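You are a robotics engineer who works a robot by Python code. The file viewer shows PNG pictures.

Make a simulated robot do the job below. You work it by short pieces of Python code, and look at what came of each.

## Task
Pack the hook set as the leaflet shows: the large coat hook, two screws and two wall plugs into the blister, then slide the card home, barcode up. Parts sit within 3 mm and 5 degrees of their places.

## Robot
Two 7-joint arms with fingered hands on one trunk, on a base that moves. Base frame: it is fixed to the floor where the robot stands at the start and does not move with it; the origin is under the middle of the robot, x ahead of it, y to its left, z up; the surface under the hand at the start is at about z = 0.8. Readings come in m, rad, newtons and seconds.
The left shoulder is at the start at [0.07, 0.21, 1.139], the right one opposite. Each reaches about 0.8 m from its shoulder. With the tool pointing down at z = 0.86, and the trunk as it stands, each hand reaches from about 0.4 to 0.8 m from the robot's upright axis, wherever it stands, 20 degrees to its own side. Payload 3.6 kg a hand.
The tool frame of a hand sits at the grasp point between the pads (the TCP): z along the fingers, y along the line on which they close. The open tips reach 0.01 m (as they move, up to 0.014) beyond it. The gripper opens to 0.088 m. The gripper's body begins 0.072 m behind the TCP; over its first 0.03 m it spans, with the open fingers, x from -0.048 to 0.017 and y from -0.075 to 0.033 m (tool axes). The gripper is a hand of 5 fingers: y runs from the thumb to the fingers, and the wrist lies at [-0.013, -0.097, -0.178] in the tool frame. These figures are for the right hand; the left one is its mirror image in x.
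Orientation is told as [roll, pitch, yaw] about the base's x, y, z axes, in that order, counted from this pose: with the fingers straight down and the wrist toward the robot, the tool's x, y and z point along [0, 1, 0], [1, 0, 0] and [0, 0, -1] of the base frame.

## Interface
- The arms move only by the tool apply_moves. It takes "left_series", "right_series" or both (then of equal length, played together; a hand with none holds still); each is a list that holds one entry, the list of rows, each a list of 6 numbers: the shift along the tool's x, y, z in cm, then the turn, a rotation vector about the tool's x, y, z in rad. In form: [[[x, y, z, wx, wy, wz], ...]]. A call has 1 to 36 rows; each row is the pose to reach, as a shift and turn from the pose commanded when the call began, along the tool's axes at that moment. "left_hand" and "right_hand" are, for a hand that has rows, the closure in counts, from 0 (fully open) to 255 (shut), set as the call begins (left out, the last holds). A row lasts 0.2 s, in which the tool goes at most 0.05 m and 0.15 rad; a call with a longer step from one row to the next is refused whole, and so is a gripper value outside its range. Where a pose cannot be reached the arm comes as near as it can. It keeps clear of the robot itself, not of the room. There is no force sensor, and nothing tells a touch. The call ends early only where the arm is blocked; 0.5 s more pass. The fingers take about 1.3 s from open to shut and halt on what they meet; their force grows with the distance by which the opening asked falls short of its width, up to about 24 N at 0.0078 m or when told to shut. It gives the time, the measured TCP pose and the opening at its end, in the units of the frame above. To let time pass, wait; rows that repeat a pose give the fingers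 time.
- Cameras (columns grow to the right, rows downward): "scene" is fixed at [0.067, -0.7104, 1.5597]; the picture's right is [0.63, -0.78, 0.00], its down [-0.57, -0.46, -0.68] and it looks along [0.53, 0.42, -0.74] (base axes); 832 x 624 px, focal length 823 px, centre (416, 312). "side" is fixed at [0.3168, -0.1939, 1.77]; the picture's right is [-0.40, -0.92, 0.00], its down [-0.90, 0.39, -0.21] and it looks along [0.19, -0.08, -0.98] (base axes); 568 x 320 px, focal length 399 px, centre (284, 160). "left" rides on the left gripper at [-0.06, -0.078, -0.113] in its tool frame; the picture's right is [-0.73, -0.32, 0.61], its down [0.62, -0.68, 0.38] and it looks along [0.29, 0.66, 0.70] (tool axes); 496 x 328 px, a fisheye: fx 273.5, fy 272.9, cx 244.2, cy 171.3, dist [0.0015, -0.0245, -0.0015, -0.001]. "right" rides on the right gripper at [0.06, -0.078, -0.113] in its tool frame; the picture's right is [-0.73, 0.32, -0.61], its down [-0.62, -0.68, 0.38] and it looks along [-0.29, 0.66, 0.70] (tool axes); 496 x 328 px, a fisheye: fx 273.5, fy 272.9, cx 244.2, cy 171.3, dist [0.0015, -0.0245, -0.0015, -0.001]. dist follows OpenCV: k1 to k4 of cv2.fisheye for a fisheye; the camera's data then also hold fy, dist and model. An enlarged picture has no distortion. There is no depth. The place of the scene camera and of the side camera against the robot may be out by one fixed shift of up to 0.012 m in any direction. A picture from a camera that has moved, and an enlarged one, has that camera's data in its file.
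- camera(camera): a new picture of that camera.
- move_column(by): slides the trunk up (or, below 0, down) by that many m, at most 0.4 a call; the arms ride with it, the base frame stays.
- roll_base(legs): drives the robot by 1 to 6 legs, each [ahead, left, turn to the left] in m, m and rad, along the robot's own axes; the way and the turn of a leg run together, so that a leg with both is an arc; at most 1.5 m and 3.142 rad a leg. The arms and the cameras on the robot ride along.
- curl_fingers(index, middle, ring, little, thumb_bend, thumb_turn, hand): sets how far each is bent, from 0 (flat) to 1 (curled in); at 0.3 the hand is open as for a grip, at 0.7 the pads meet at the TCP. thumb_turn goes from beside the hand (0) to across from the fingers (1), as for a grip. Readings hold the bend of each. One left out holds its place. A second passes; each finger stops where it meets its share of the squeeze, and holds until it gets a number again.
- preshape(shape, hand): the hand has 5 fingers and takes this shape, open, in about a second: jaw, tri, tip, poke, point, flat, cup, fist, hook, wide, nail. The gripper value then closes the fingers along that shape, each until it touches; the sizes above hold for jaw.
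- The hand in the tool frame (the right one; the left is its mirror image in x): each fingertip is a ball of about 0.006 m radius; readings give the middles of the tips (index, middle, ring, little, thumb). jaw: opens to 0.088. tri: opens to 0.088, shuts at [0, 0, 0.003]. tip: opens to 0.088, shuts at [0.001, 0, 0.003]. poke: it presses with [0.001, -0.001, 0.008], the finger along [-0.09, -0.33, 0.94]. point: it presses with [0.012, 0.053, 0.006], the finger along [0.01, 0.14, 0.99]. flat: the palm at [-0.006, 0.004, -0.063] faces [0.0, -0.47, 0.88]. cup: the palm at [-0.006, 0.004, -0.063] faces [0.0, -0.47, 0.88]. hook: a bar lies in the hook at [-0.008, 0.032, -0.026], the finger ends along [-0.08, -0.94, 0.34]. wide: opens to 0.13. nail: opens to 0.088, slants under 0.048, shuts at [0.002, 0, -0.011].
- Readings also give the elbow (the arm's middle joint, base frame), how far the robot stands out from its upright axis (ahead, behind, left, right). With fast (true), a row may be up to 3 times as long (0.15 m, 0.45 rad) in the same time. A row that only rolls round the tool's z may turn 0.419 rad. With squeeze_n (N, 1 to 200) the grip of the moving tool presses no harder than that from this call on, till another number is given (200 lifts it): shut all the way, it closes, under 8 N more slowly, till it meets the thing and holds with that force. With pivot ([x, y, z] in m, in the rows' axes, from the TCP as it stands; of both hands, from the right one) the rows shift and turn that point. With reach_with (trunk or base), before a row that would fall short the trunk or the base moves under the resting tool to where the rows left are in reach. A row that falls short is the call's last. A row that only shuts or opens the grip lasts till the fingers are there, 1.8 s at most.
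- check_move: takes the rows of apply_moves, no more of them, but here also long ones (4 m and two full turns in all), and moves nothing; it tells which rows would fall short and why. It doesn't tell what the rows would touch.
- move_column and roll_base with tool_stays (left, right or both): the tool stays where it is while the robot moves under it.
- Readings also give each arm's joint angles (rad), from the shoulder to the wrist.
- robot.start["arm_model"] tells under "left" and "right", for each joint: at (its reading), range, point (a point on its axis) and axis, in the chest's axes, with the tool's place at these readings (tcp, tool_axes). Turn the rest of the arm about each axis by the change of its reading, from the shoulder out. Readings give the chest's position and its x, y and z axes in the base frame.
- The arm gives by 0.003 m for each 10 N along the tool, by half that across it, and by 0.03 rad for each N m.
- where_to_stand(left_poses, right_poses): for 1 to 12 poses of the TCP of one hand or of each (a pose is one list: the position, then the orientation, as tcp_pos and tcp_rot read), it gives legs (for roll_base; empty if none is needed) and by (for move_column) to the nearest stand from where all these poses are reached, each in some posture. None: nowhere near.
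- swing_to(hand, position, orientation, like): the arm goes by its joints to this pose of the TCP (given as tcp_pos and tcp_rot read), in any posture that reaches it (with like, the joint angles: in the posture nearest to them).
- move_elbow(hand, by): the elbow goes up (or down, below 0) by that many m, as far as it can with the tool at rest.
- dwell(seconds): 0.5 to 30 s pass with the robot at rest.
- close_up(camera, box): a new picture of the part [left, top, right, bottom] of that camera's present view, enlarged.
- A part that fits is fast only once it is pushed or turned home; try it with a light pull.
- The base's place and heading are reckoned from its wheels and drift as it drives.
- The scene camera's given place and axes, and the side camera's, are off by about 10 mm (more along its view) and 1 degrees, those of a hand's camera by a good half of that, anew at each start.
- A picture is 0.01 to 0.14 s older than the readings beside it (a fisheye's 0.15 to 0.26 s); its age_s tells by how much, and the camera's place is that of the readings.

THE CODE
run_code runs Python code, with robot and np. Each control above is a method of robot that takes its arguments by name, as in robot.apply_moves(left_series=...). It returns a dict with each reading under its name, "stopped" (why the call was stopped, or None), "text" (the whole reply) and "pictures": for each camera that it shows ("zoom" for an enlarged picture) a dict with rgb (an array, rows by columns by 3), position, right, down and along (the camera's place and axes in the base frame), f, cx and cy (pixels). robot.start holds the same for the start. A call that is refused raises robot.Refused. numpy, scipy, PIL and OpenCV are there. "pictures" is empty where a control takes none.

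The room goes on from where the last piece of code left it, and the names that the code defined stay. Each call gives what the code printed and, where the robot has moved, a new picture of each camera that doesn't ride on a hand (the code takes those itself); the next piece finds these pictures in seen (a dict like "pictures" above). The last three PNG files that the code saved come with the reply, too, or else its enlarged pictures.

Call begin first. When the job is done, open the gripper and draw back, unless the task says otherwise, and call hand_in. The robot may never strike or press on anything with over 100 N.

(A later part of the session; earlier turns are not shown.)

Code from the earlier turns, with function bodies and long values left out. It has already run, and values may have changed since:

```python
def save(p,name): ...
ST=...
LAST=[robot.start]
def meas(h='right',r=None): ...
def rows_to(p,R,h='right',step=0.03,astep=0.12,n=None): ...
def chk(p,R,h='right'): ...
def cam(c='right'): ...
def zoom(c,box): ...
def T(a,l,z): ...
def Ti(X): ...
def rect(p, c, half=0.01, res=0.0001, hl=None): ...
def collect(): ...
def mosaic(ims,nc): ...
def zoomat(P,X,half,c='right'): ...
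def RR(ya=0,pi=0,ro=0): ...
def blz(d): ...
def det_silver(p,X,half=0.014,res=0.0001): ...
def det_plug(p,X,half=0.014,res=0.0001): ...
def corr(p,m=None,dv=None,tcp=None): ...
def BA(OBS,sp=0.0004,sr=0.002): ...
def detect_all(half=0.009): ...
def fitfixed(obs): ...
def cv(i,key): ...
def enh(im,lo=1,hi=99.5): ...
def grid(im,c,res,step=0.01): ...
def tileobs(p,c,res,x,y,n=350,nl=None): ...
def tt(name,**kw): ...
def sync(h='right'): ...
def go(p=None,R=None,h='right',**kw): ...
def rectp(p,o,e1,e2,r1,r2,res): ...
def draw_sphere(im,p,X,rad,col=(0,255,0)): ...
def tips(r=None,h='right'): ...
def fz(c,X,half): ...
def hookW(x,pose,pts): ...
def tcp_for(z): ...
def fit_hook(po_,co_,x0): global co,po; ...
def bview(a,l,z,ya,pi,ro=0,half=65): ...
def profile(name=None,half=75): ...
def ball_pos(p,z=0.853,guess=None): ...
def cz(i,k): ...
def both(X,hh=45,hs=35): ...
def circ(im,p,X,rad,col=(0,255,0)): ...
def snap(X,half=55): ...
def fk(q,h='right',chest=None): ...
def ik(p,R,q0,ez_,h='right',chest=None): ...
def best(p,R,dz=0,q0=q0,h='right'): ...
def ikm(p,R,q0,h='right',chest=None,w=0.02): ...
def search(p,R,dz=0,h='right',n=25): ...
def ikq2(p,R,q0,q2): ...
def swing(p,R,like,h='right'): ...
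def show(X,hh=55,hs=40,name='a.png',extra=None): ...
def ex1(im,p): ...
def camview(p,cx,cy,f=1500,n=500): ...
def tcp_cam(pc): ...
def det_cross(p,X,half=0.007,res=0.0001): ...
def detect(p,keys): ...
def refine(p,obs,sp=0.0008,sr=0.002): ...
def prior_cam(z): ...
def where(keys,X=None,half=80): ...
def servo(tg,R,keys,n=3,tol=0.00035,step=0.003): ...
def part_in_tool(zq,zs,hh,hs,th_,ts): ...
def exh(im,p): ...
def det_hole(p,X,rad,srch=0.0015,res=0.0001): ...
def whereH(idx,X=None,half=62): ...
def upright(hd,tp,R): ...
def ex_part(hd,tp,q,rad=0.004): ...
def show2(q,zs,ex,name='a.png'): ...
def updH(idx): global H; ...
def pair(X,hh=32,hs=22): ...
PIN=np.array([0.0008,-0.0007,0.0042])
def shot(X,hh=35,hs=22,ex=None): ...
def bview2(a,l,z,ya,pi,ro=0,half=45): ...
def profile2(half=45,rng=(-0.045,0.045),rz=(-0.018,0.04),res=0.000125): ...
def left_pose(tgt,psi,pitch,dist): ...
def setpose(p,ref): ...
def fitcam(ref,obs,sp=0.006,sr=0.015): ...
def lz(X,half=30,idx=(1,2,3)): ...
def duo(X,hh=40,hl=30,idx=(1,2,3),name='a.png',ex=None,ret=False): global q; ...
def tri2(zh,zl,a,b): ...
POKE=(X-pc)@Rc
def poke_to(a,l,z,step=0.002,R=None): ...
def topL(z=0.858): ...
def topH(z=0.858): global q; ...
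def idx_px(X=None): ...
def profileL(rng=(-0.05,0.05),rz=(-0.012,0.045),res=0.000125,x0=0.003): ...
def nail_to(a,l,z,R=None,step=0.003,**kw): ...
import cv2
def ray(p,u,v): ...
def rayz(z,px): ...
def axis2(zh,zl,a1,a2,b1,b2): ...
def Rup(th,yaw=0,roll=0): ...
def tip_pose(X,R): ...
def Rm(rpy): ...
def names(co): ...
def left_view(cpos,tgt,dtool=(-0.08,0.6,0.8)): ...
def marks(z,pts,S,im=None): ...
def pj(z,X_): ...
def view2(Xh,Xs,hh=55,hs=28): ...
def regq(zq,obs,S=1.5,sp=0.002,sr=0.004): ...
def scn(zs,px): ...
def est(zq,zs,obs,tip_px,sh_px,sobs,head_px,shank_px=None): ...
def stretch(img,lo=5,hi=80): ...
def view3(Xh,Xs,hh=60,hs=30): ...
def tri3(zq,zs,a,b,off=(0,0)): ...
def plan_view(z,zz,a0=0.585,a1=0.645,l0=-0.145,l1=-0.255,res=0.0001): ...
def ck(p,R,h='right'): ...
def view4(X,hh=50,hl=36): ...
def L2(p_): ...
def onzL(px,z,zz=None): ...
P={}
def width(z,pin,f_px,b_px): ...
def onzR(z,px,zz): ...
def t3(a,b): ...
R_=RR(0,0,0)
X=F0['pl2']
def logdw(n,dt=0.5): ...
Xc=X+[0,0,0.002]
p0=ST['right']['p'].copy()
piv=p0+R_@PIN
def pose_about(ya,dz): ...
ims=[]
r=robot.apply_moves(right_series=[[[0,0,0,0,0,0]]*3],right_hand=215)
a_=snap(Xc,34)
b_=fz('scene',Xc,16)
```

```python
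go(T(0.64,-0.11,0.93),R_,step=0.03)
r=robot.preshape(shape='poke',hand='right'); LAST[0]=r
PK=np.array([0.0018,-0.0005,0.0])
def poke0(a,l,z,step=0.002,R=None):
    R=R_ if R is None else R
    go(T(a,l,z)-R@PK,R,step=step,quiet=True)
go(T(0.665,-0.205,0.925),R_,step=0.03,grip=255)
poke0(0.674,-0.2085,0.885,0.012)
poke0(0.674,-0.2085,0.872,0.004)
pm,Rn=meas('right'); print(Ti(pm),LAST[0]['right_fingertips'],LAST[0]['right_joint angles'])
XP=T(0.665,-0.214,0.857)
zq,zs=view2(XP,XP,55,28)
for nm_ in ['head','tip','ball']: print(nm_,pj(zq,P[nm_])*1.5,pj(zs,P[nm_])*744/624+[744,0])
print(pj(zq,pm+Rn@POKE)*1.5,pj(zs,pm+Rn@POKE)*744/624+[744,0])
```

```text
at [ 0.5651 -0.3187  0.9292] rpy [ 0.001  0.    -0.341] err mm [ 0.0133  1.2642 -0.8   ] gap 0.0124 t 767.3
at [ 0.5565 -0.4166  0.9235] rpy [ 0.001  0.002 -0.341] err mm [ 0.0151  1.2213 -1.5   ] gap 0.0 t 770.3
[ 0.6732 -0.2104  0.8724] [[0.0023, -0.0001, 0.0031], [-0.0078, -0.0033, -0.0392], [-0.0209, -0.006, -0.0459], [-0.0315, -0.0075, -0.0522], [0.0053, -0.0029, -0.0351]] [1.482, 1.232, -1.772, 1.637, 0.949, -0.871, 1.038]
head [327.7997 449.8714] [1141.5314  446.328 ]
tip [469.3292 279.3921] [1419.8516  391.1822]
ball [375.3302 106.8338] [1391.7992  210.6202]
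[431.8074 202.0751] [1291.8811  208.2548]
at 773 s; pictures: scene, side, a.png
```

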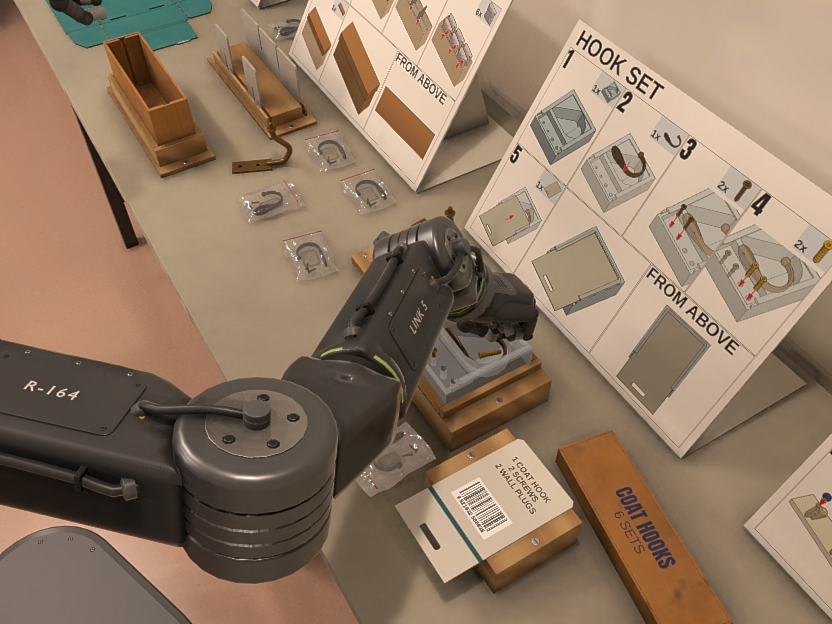

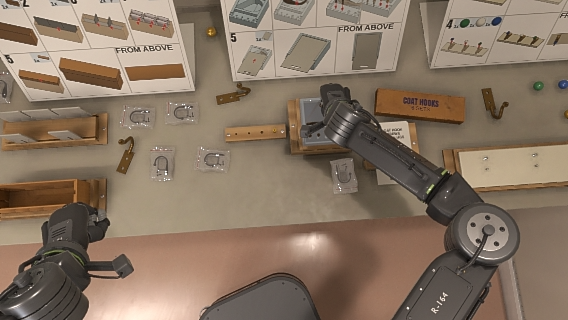

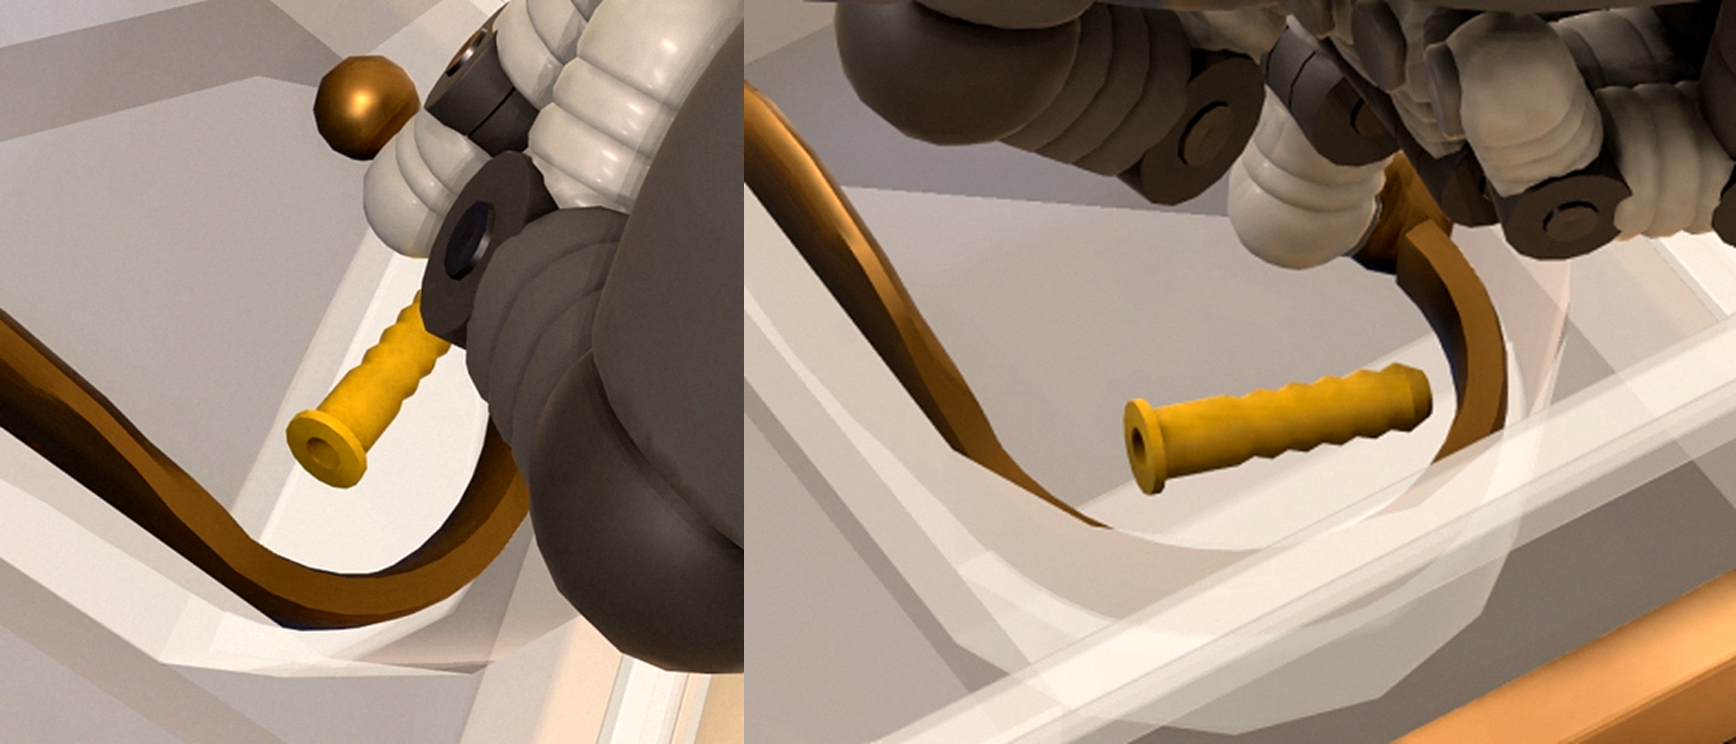

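```python
poke0(0.6732,-0.2095,0.8625,0.003)
print(Ti(meas('right')[0]),LAST[0]['right_fingertips'][0])
poke0(0.6720,-0.2152,0.8625,0.001)
print(Ti(meas('right')[0]),LAST[0]['right_fingertips'][0])
zq,zs=view2(XP,XP,55,28)
```

```text
[ 0.6742 -0.2107  0.8625] [0.0023, -0.0001, 0.0031]
[ 0.6714 -0.2167  0.8624] [0.0023, -0.0001, 0.0031]
at 777 s; pictures: scene, side, a.png
```

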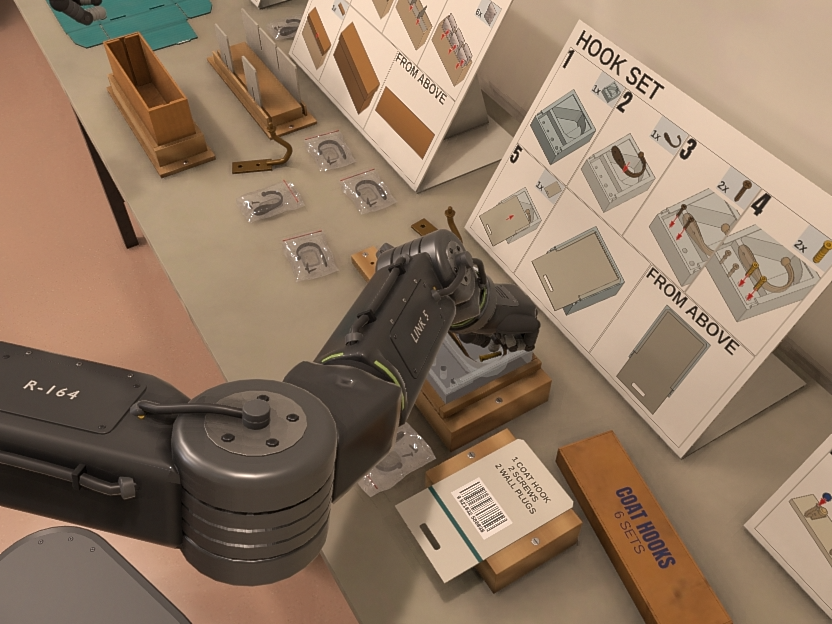

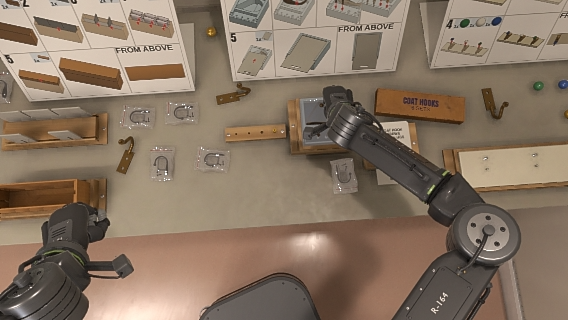

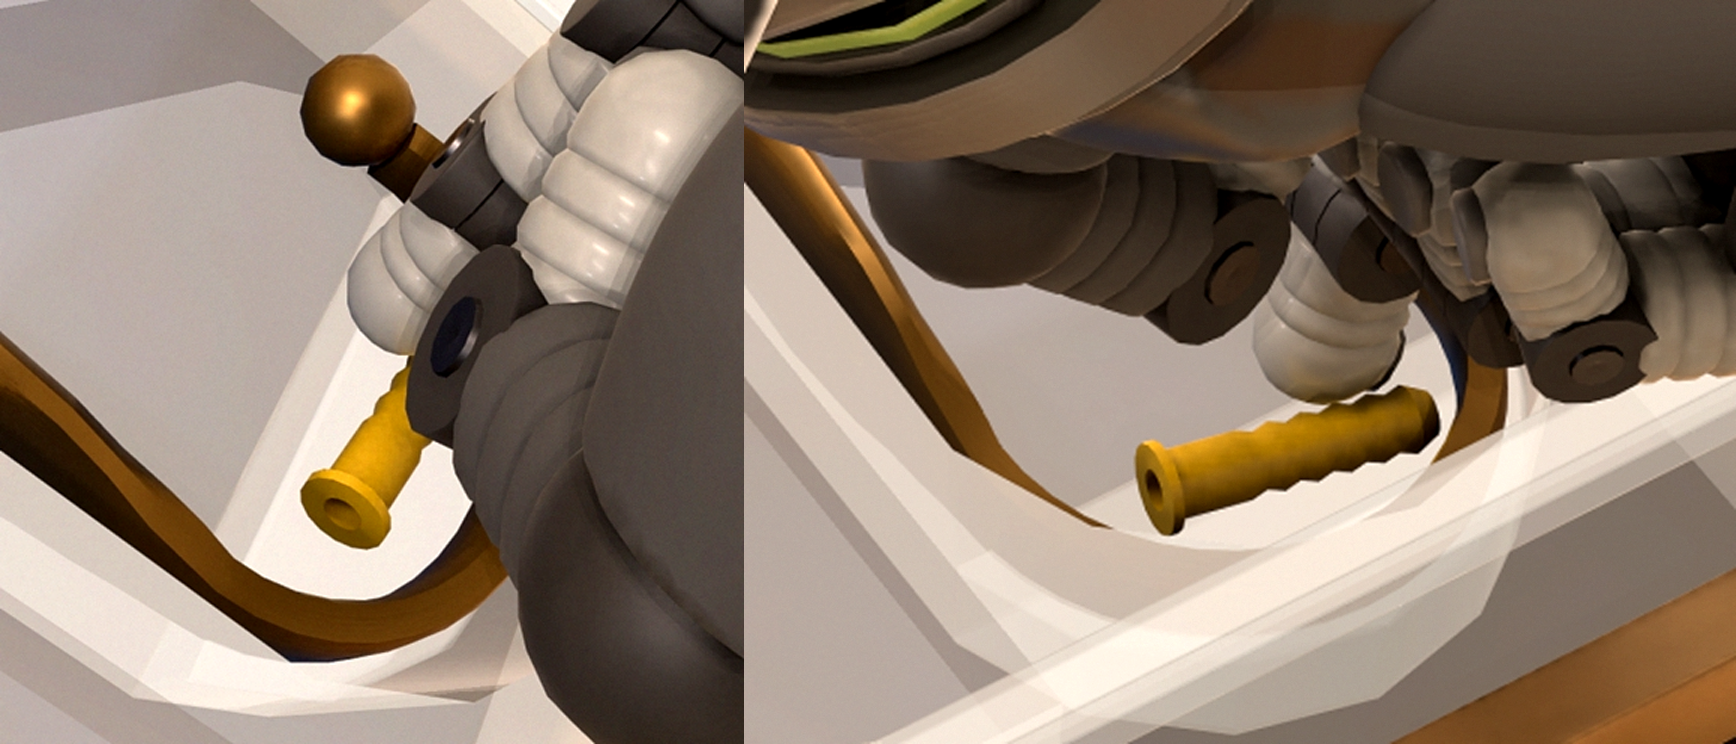

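```python
def onzS(px,z,zs_=None):
    zs_=zs if zs_ is None else zs_
    o_,d_=ray(zs_,*scn(zs_,px)); return o_+d_*(z-o_[2])/d_[2]
def plugS(hpx,tpx,zh=0.8546,zt=0.8537):
    hd=onzS(hpx,zh); tp=onzS(tpx,zt); d_=Ti(tp)-Ti(hd)
    print('head',Ti(hd)*1e3,'tip',Ti(tp)*1e3,'len',round(np.linalg.norm(hd-tp)*1e3,1),'az',round(np.degrees(np.arctan2(d_[1],d_[0])),1)); return hd,tp
plugS((1139,446),(1424,391)); hd,tp=plugS((1155,487),(1431,413))
print(tri3(zq,zs,(340,512),(1155,487)))
```

```text
head [ 654.3876 -214.3529  854.6   ] tip [ 678.3444 -221.3252  853.7   ] len 25.0 az -16.2
head [ 653.1001 -218.6059  854.6   ] tip [ 677.4966 -223.5415  853.7   ] len 24.9 az -11.4
(array([ 0.5408, -0.4261,  0.8535]), [0.5, 0.5])
at 777 s; pictures: none, as the robot has not moved
```

```python
poke0(0.6725,-0.2135,0.872,0.003)
R40=RR(np.radians(35),0,0)
go(T(0.6718,-0.2222,0.872)-R40@PK,R40,step=0.004,astep=0.1)
poke0(0.6718,-0.2222,0.8668,0.0015,R40)
print(Ti(meas('right')[0]+meas('right')[1]@PK),LAST[0]['right_fingertips'][0])
zq,zs=view2(XP,XP,55,28)
pm,Rn=meas('right')
for X_ in [hd,tp,P['ball'],pm+Rn@POKE]: print(pj(zq,X_)*1.5,pj(zs,X_)*744/624+[744,0])
```

```text
at [ 0.5575 -0.4365  0.8713] rpy [ 0.005 -0.003  0.269] err mm [-0.5226  1.4129 -0.7   ] gap 0.0 t 780.1
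[ 0.6715 -0.2215  0.867 ] [0.0023, -0.0001, 0.0031]
[285.7414 458.1329] [1155.  487.]
[517.4375 423.7715] [1431.  413.]
[508.1564 207.6962] [1391.7992  210.6202]
[505.9044 391.6978] [1355.9618  361.2925]
at 782 s; pictures: scene, side, a.png
```

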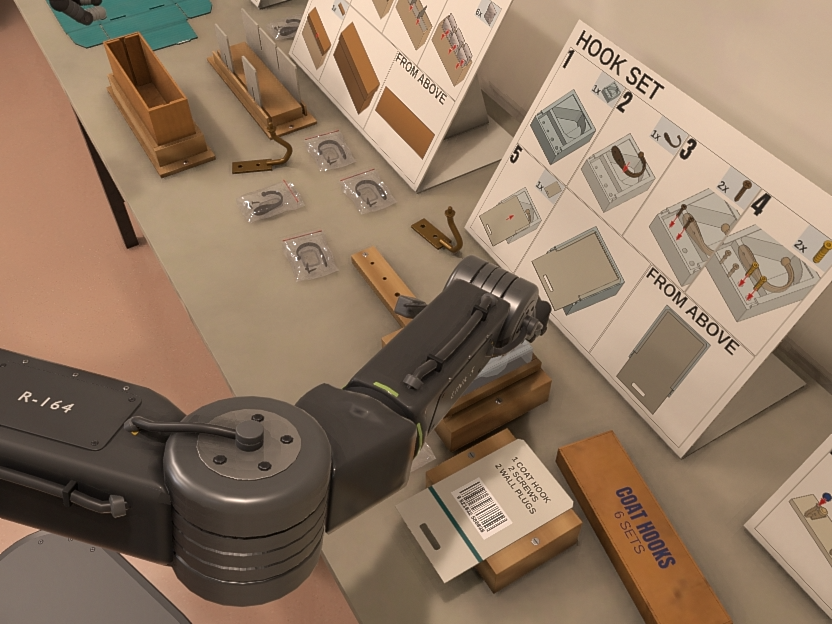

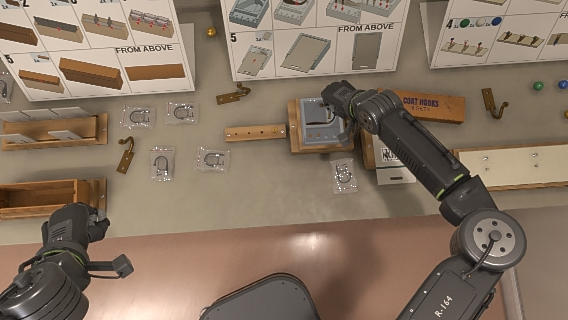

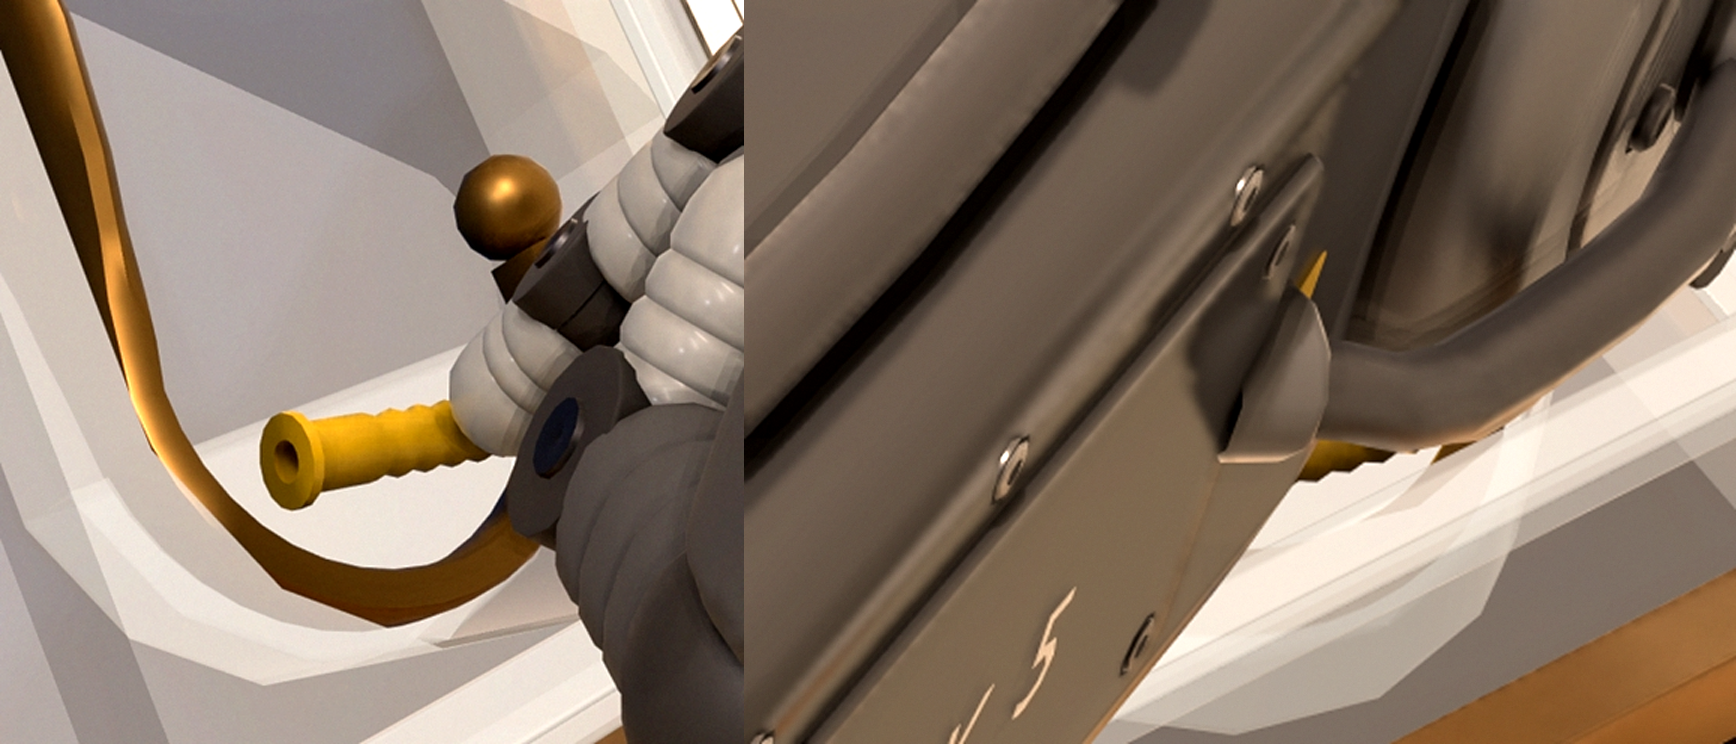

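```python
poke0(0.6718,-0.2224,0.8644,0.001,R40)
print(Ti(meas('right')[0]+meas('right')[1]@PK),LAST[0]['right_fingertips'][0])
R5=RR(np.radians(5),0,0)
go(T(0.6718,-0.2224,0.8644)-R5@PK,R5,step=0.001,astep=0.04)
print(Ti(meas('right')[0]+meas('right')[1]@PK),LAST[0]['right_fingertips'][0])
zq,zs=view2(XP,XP,55,28)
```

```text
[ 0.6713 -0.222   0.8665] [0.0018, -0.0003, 0.0021]
at [ 0.5563 -0.4369  0.8666] rpy [ 0.004 -0.001 -0.254] err mm [-0.7242  1.4637  2.2   ] gap 0.0 t 786.5
[ 0.6706 -0.2213  0.8666] [0.0022, 0.0013, 0.0034]
at 787 s; pictures: scene, side, a.png
```

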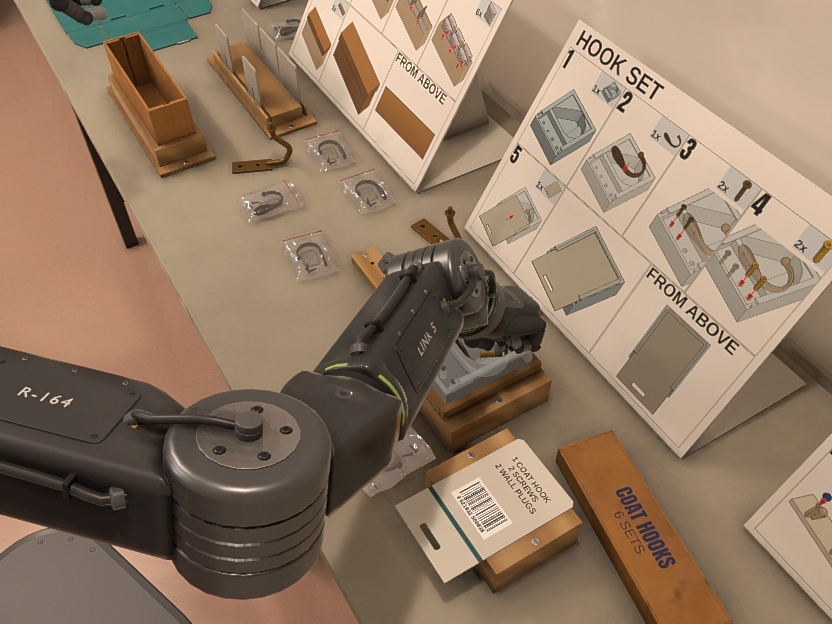

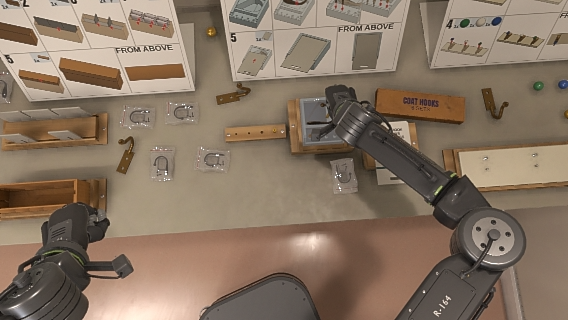

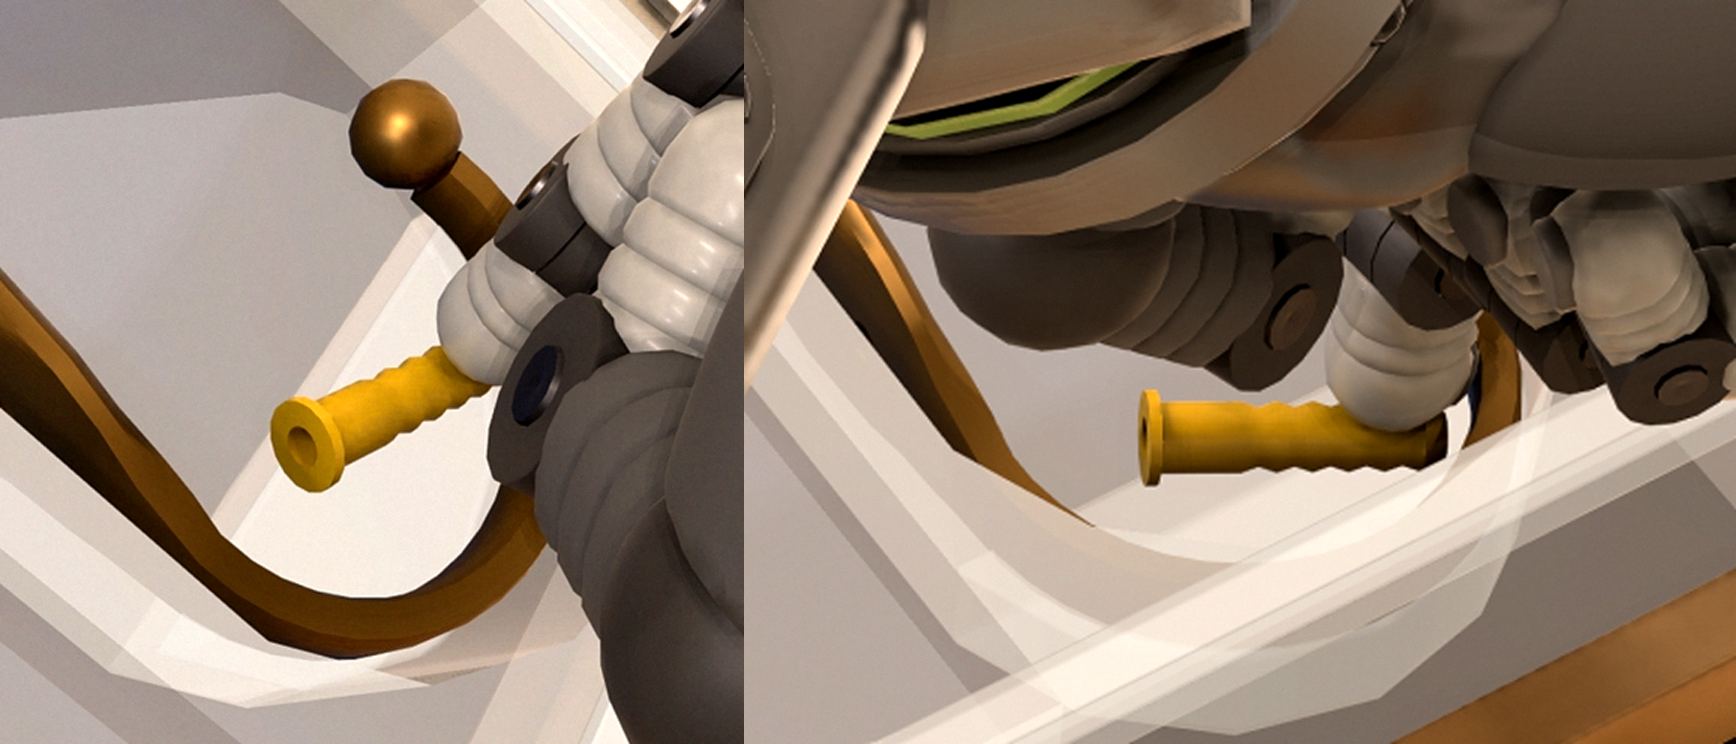

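```python
hd,tp=plugS((1146,437),(1446,437))
print(Ti(onzR(zq,(405,134),0.854))*1e3)
```

```text
head [ 655.4148 -213.8694  854.6   ] tip [ 677.0964 -226.2687  853.7   ] len 25.0 az -29.8
[ 685.7997 -205.1243  854.    ]
at 787 s; pictures: none, as the robot has not moved
```

```python
def twist(P0,P1,y0,y1,zp=0.8653):
    Rc=ST['right']['R']; pc_=ST['right']['p']
    go(np.array([pc_[0],pc_[1],0.8712]),Rc,step=0.002,quiet=True)
    Ra=RR(np.radians(y0),0,0); Rb=RR(np.radians(y1),0,0)
    go(T(P0[0],P0[1],0.8712)-Ra@PK,Ra,step=0.004,astep=0.1,quiet=True)
    poke0(P0[0],P0[1],zp,0.0012,Ra); print(Ti(meas('right')[0]+meas('right')[1]@PK)*1e3,LAST[0]['right_fingertips'][0])
    go(T(P1[0],P1[1],zp)-Rb@PK,Rb,step=0.001,astep=0.045,quiet=True); print(Ti(meas('right')[0]+meas('right')[1]@PK)*1e3,LAST[0]['right_fingertips'][0])
twist((0.6728,-0.2232),(0.6690,-0.2238),35,-3)
zq,zs=view2(XP,XP,55,28)
```

```text
[ 672.6481 -222.834   865.21  ] [0.0024, -0.001, 0.0031]
[ 669.1496 -223.1944  865.6062] [0.0024, -0.001, 0.0031]
at 796 s; pictures: scene, side, a.png
```

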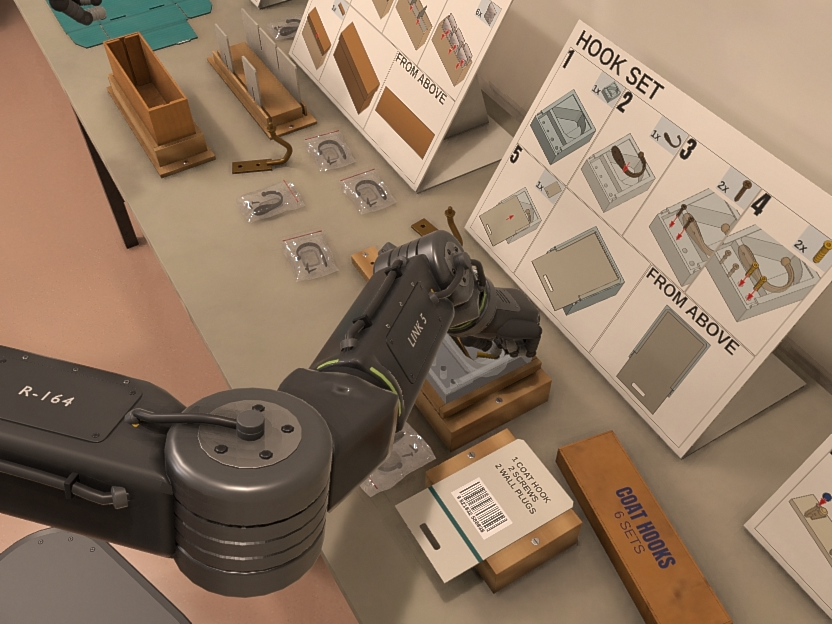

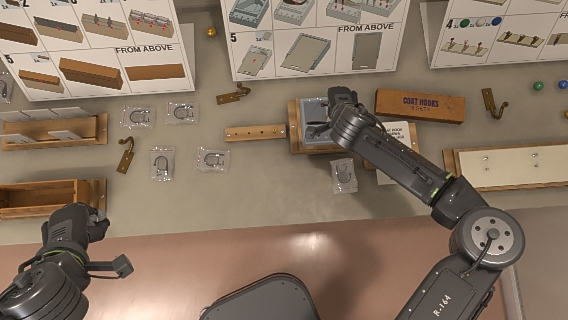

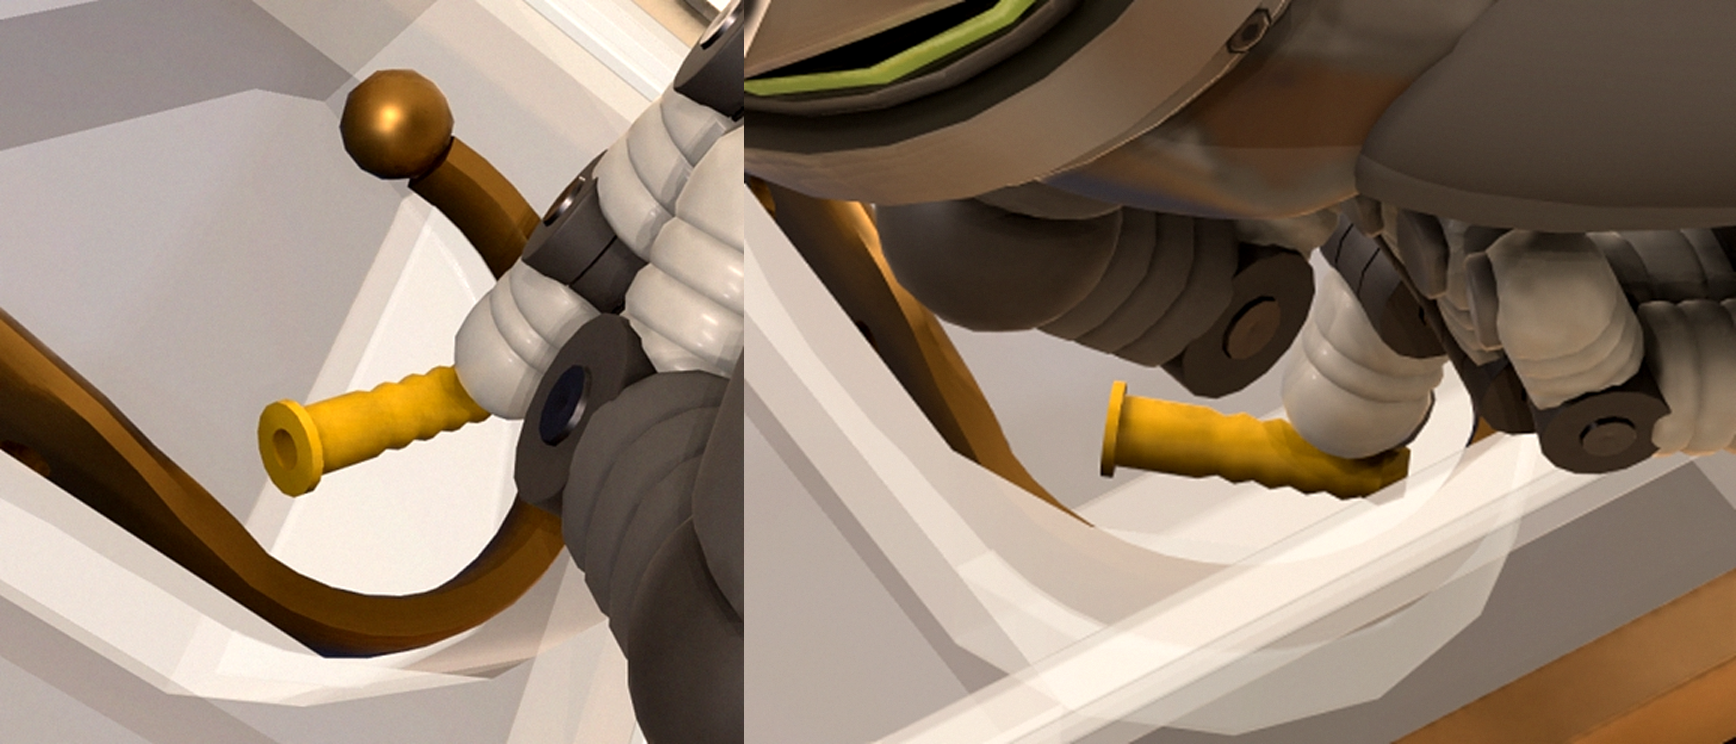

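```python
hd,tp=plugS((1109,428),(1404,477))
u_=(tp-hd)/np.linalg.norm(tp-hd); c_=Ti(tp-u_*0.0058); print(c_)
twist((c_[0]+0.0004,c_[1]),(c_[0]-0.0012,c_[1]-0.0008),38,-4,zp=0.8646)
zq,zs=view2(XP,XP,55,28)
```

```text
head [ 653.3292 -211.485   854.6   ] tip [ 671.7036 -227.9066  853.7   ] len 24.7 az -41.8
[ 0.6674 -0.224   0.8539]
[ 667.5421 -222.4988  865.8077] [0.0024, -0.001, 0.0031]
[ 667.0629 -224.3748  865.91  ] [0.002, 0.0009, 0.003]
at 805 s; pictures: scene, side, a.png
```

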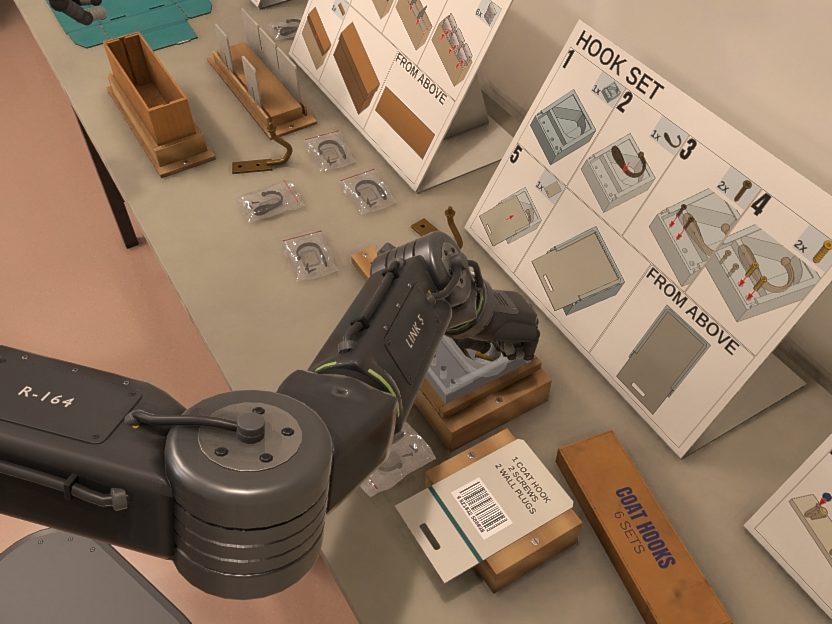

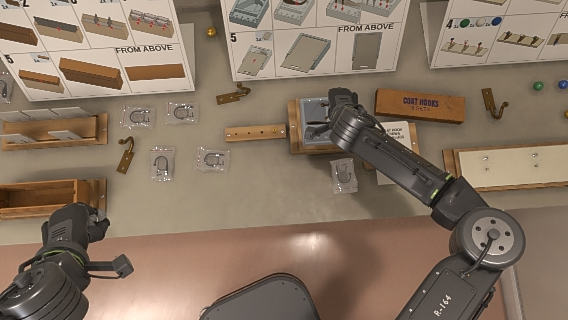

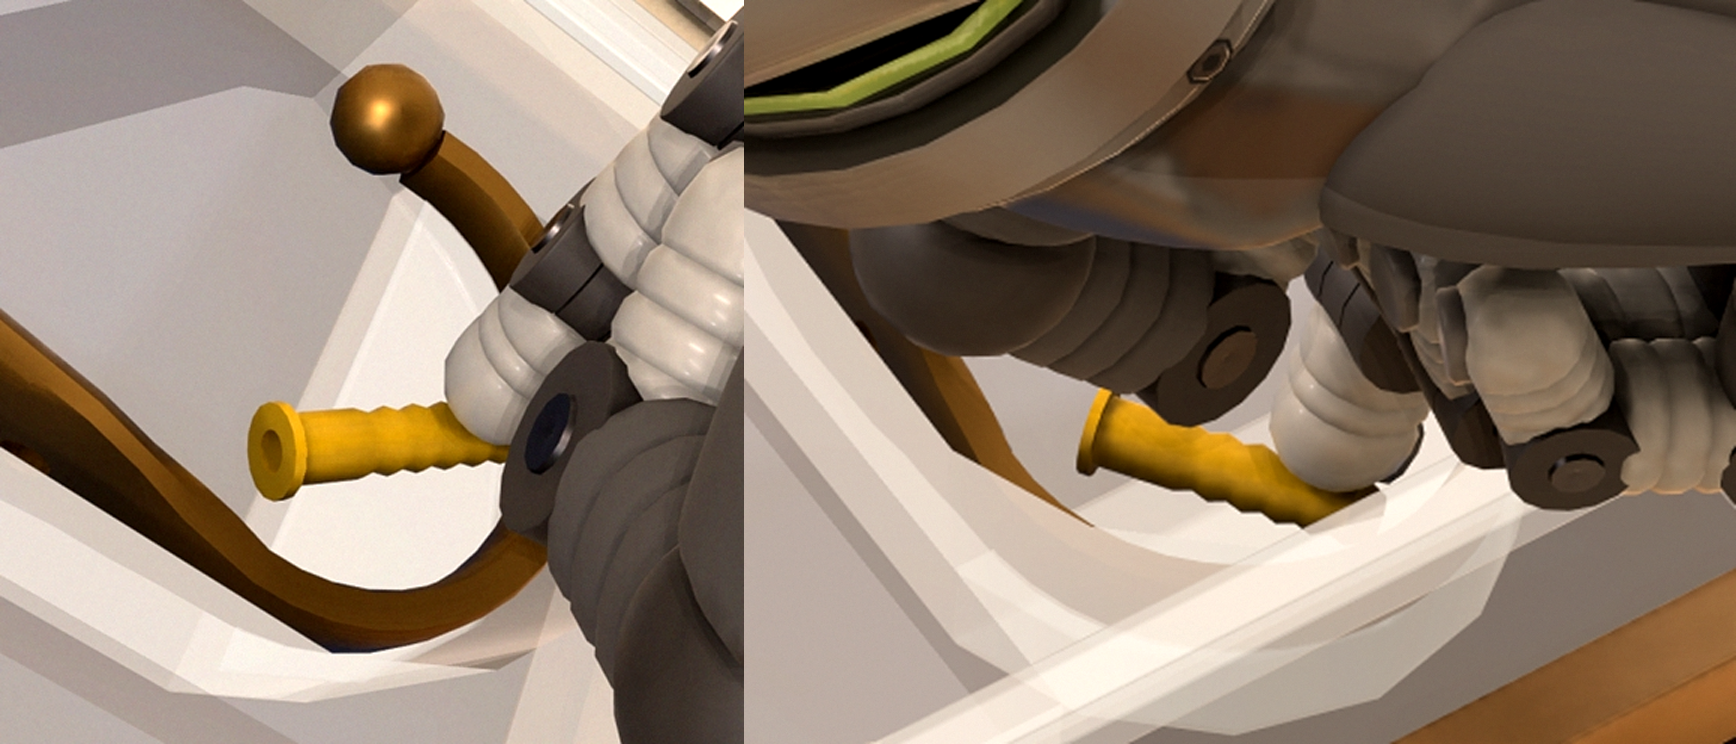

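```python
def lift_look(a=0.668,l=-0.20,z=0.90):
    global zq,zs
    Rc=ST['right']['R']; pc_=ST['right']['p']
    go(np.array([pc_[0],pc_[1],0.873]),Rc,step=0.002,quiet=True)
    go(T(a,l,z),R_,step=0.01,astep=0.1,quiet=True)
    zq,zs=view2(XP,XP,50,28)
lift_look(0.672,-0.222,0.905)
```

```text
at 808 s; pictures: scene, side, a.png
```

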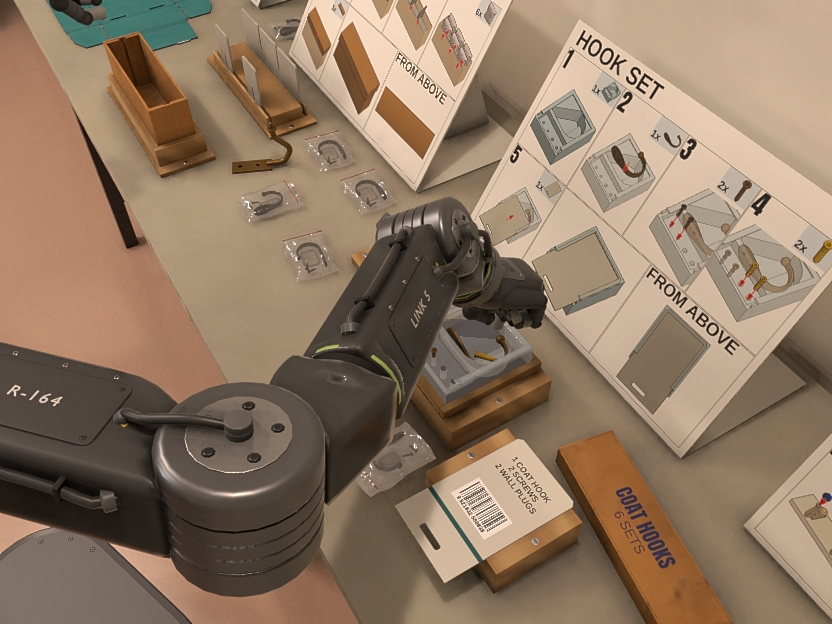

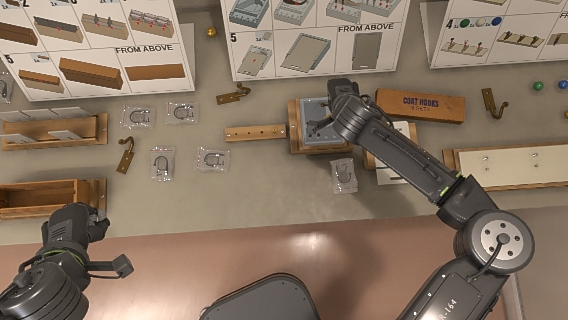

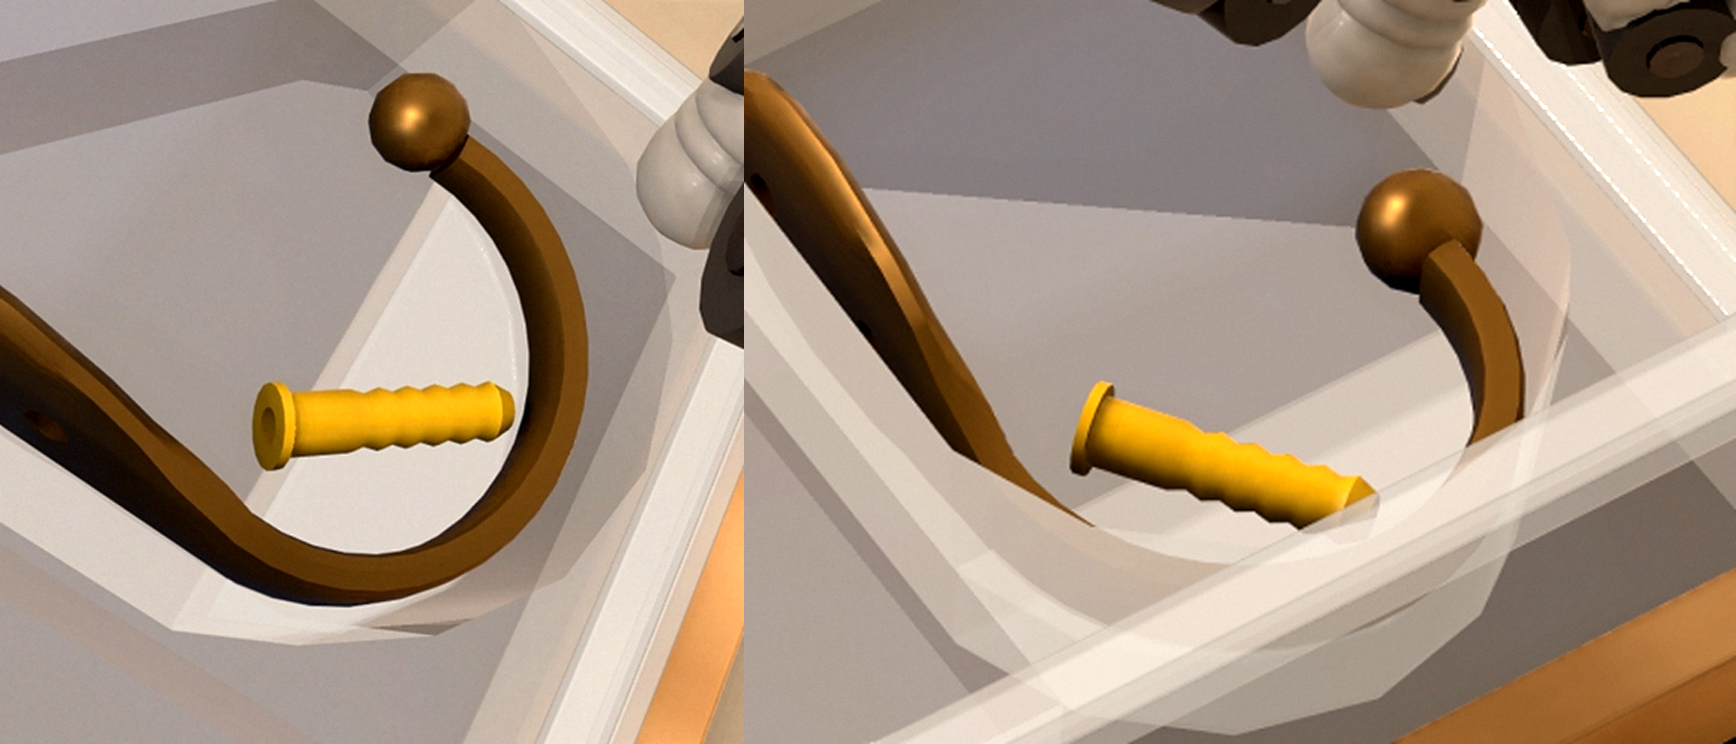

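```python
for nm_,a_,b_ in [('head',(268,426),(1087,427)),('tip',(508,407),(1368,513)),('ball',(419,121),(1418,231))]:
    X_,e=tri3(zq,zs,a_,b_); print(nm_,Ti(X_)*1e3,e)
hd,tp=plugS((1087,427),(1368,513),0.8537,0.8537)
print(Ti(onzS((1418,231),0.854))*1e3)
```

```text
head [ 653.1881 -208.3172  851.1609] [0.28, 0.28]
tip [ 667.7099 -228.5361  852.158 ] [0.07, 0.07]
ball [ 688.9634 -205.3748  851.0733] [0.24, 0.24]
head [ 652.2667 -209.8807  853.7   ] tip [ 667.0048 -229.4494  853.7   ] len 24.5 az -53.0
[ 687.6678 -207.1398  854.    ]
at 808 s; pictures: none, as the robot has not moved
```

```python
u_=(tp-hd)/np.linalg.norm(tp-hd); c_=Ti(tp-u_*0.0036); print(c_)
go(T(c_[0],c_[1],0.885),RR(np.radians(40),0,0),step=0.01,astep=0.1,quiet=True)
twist((c_[0]+0.0002,c_[1]-0.0003),(c_[0]+0.0006,c_[1]+0.0003),42,-4,zp=0.8646)
lift_look(0.672,-0.222,0.905)
```

```text
[ 0.6648 -0.2266  0.8537]
[ 664.2016 -224.7309  865.1044] [0.0017, -0.0005, 0.0019]
[ 666.5038 -225.5295  864.8036] [0.0017, -0.0003, 0.0036]
at 822 s; pictures: scene, side, a.png
```

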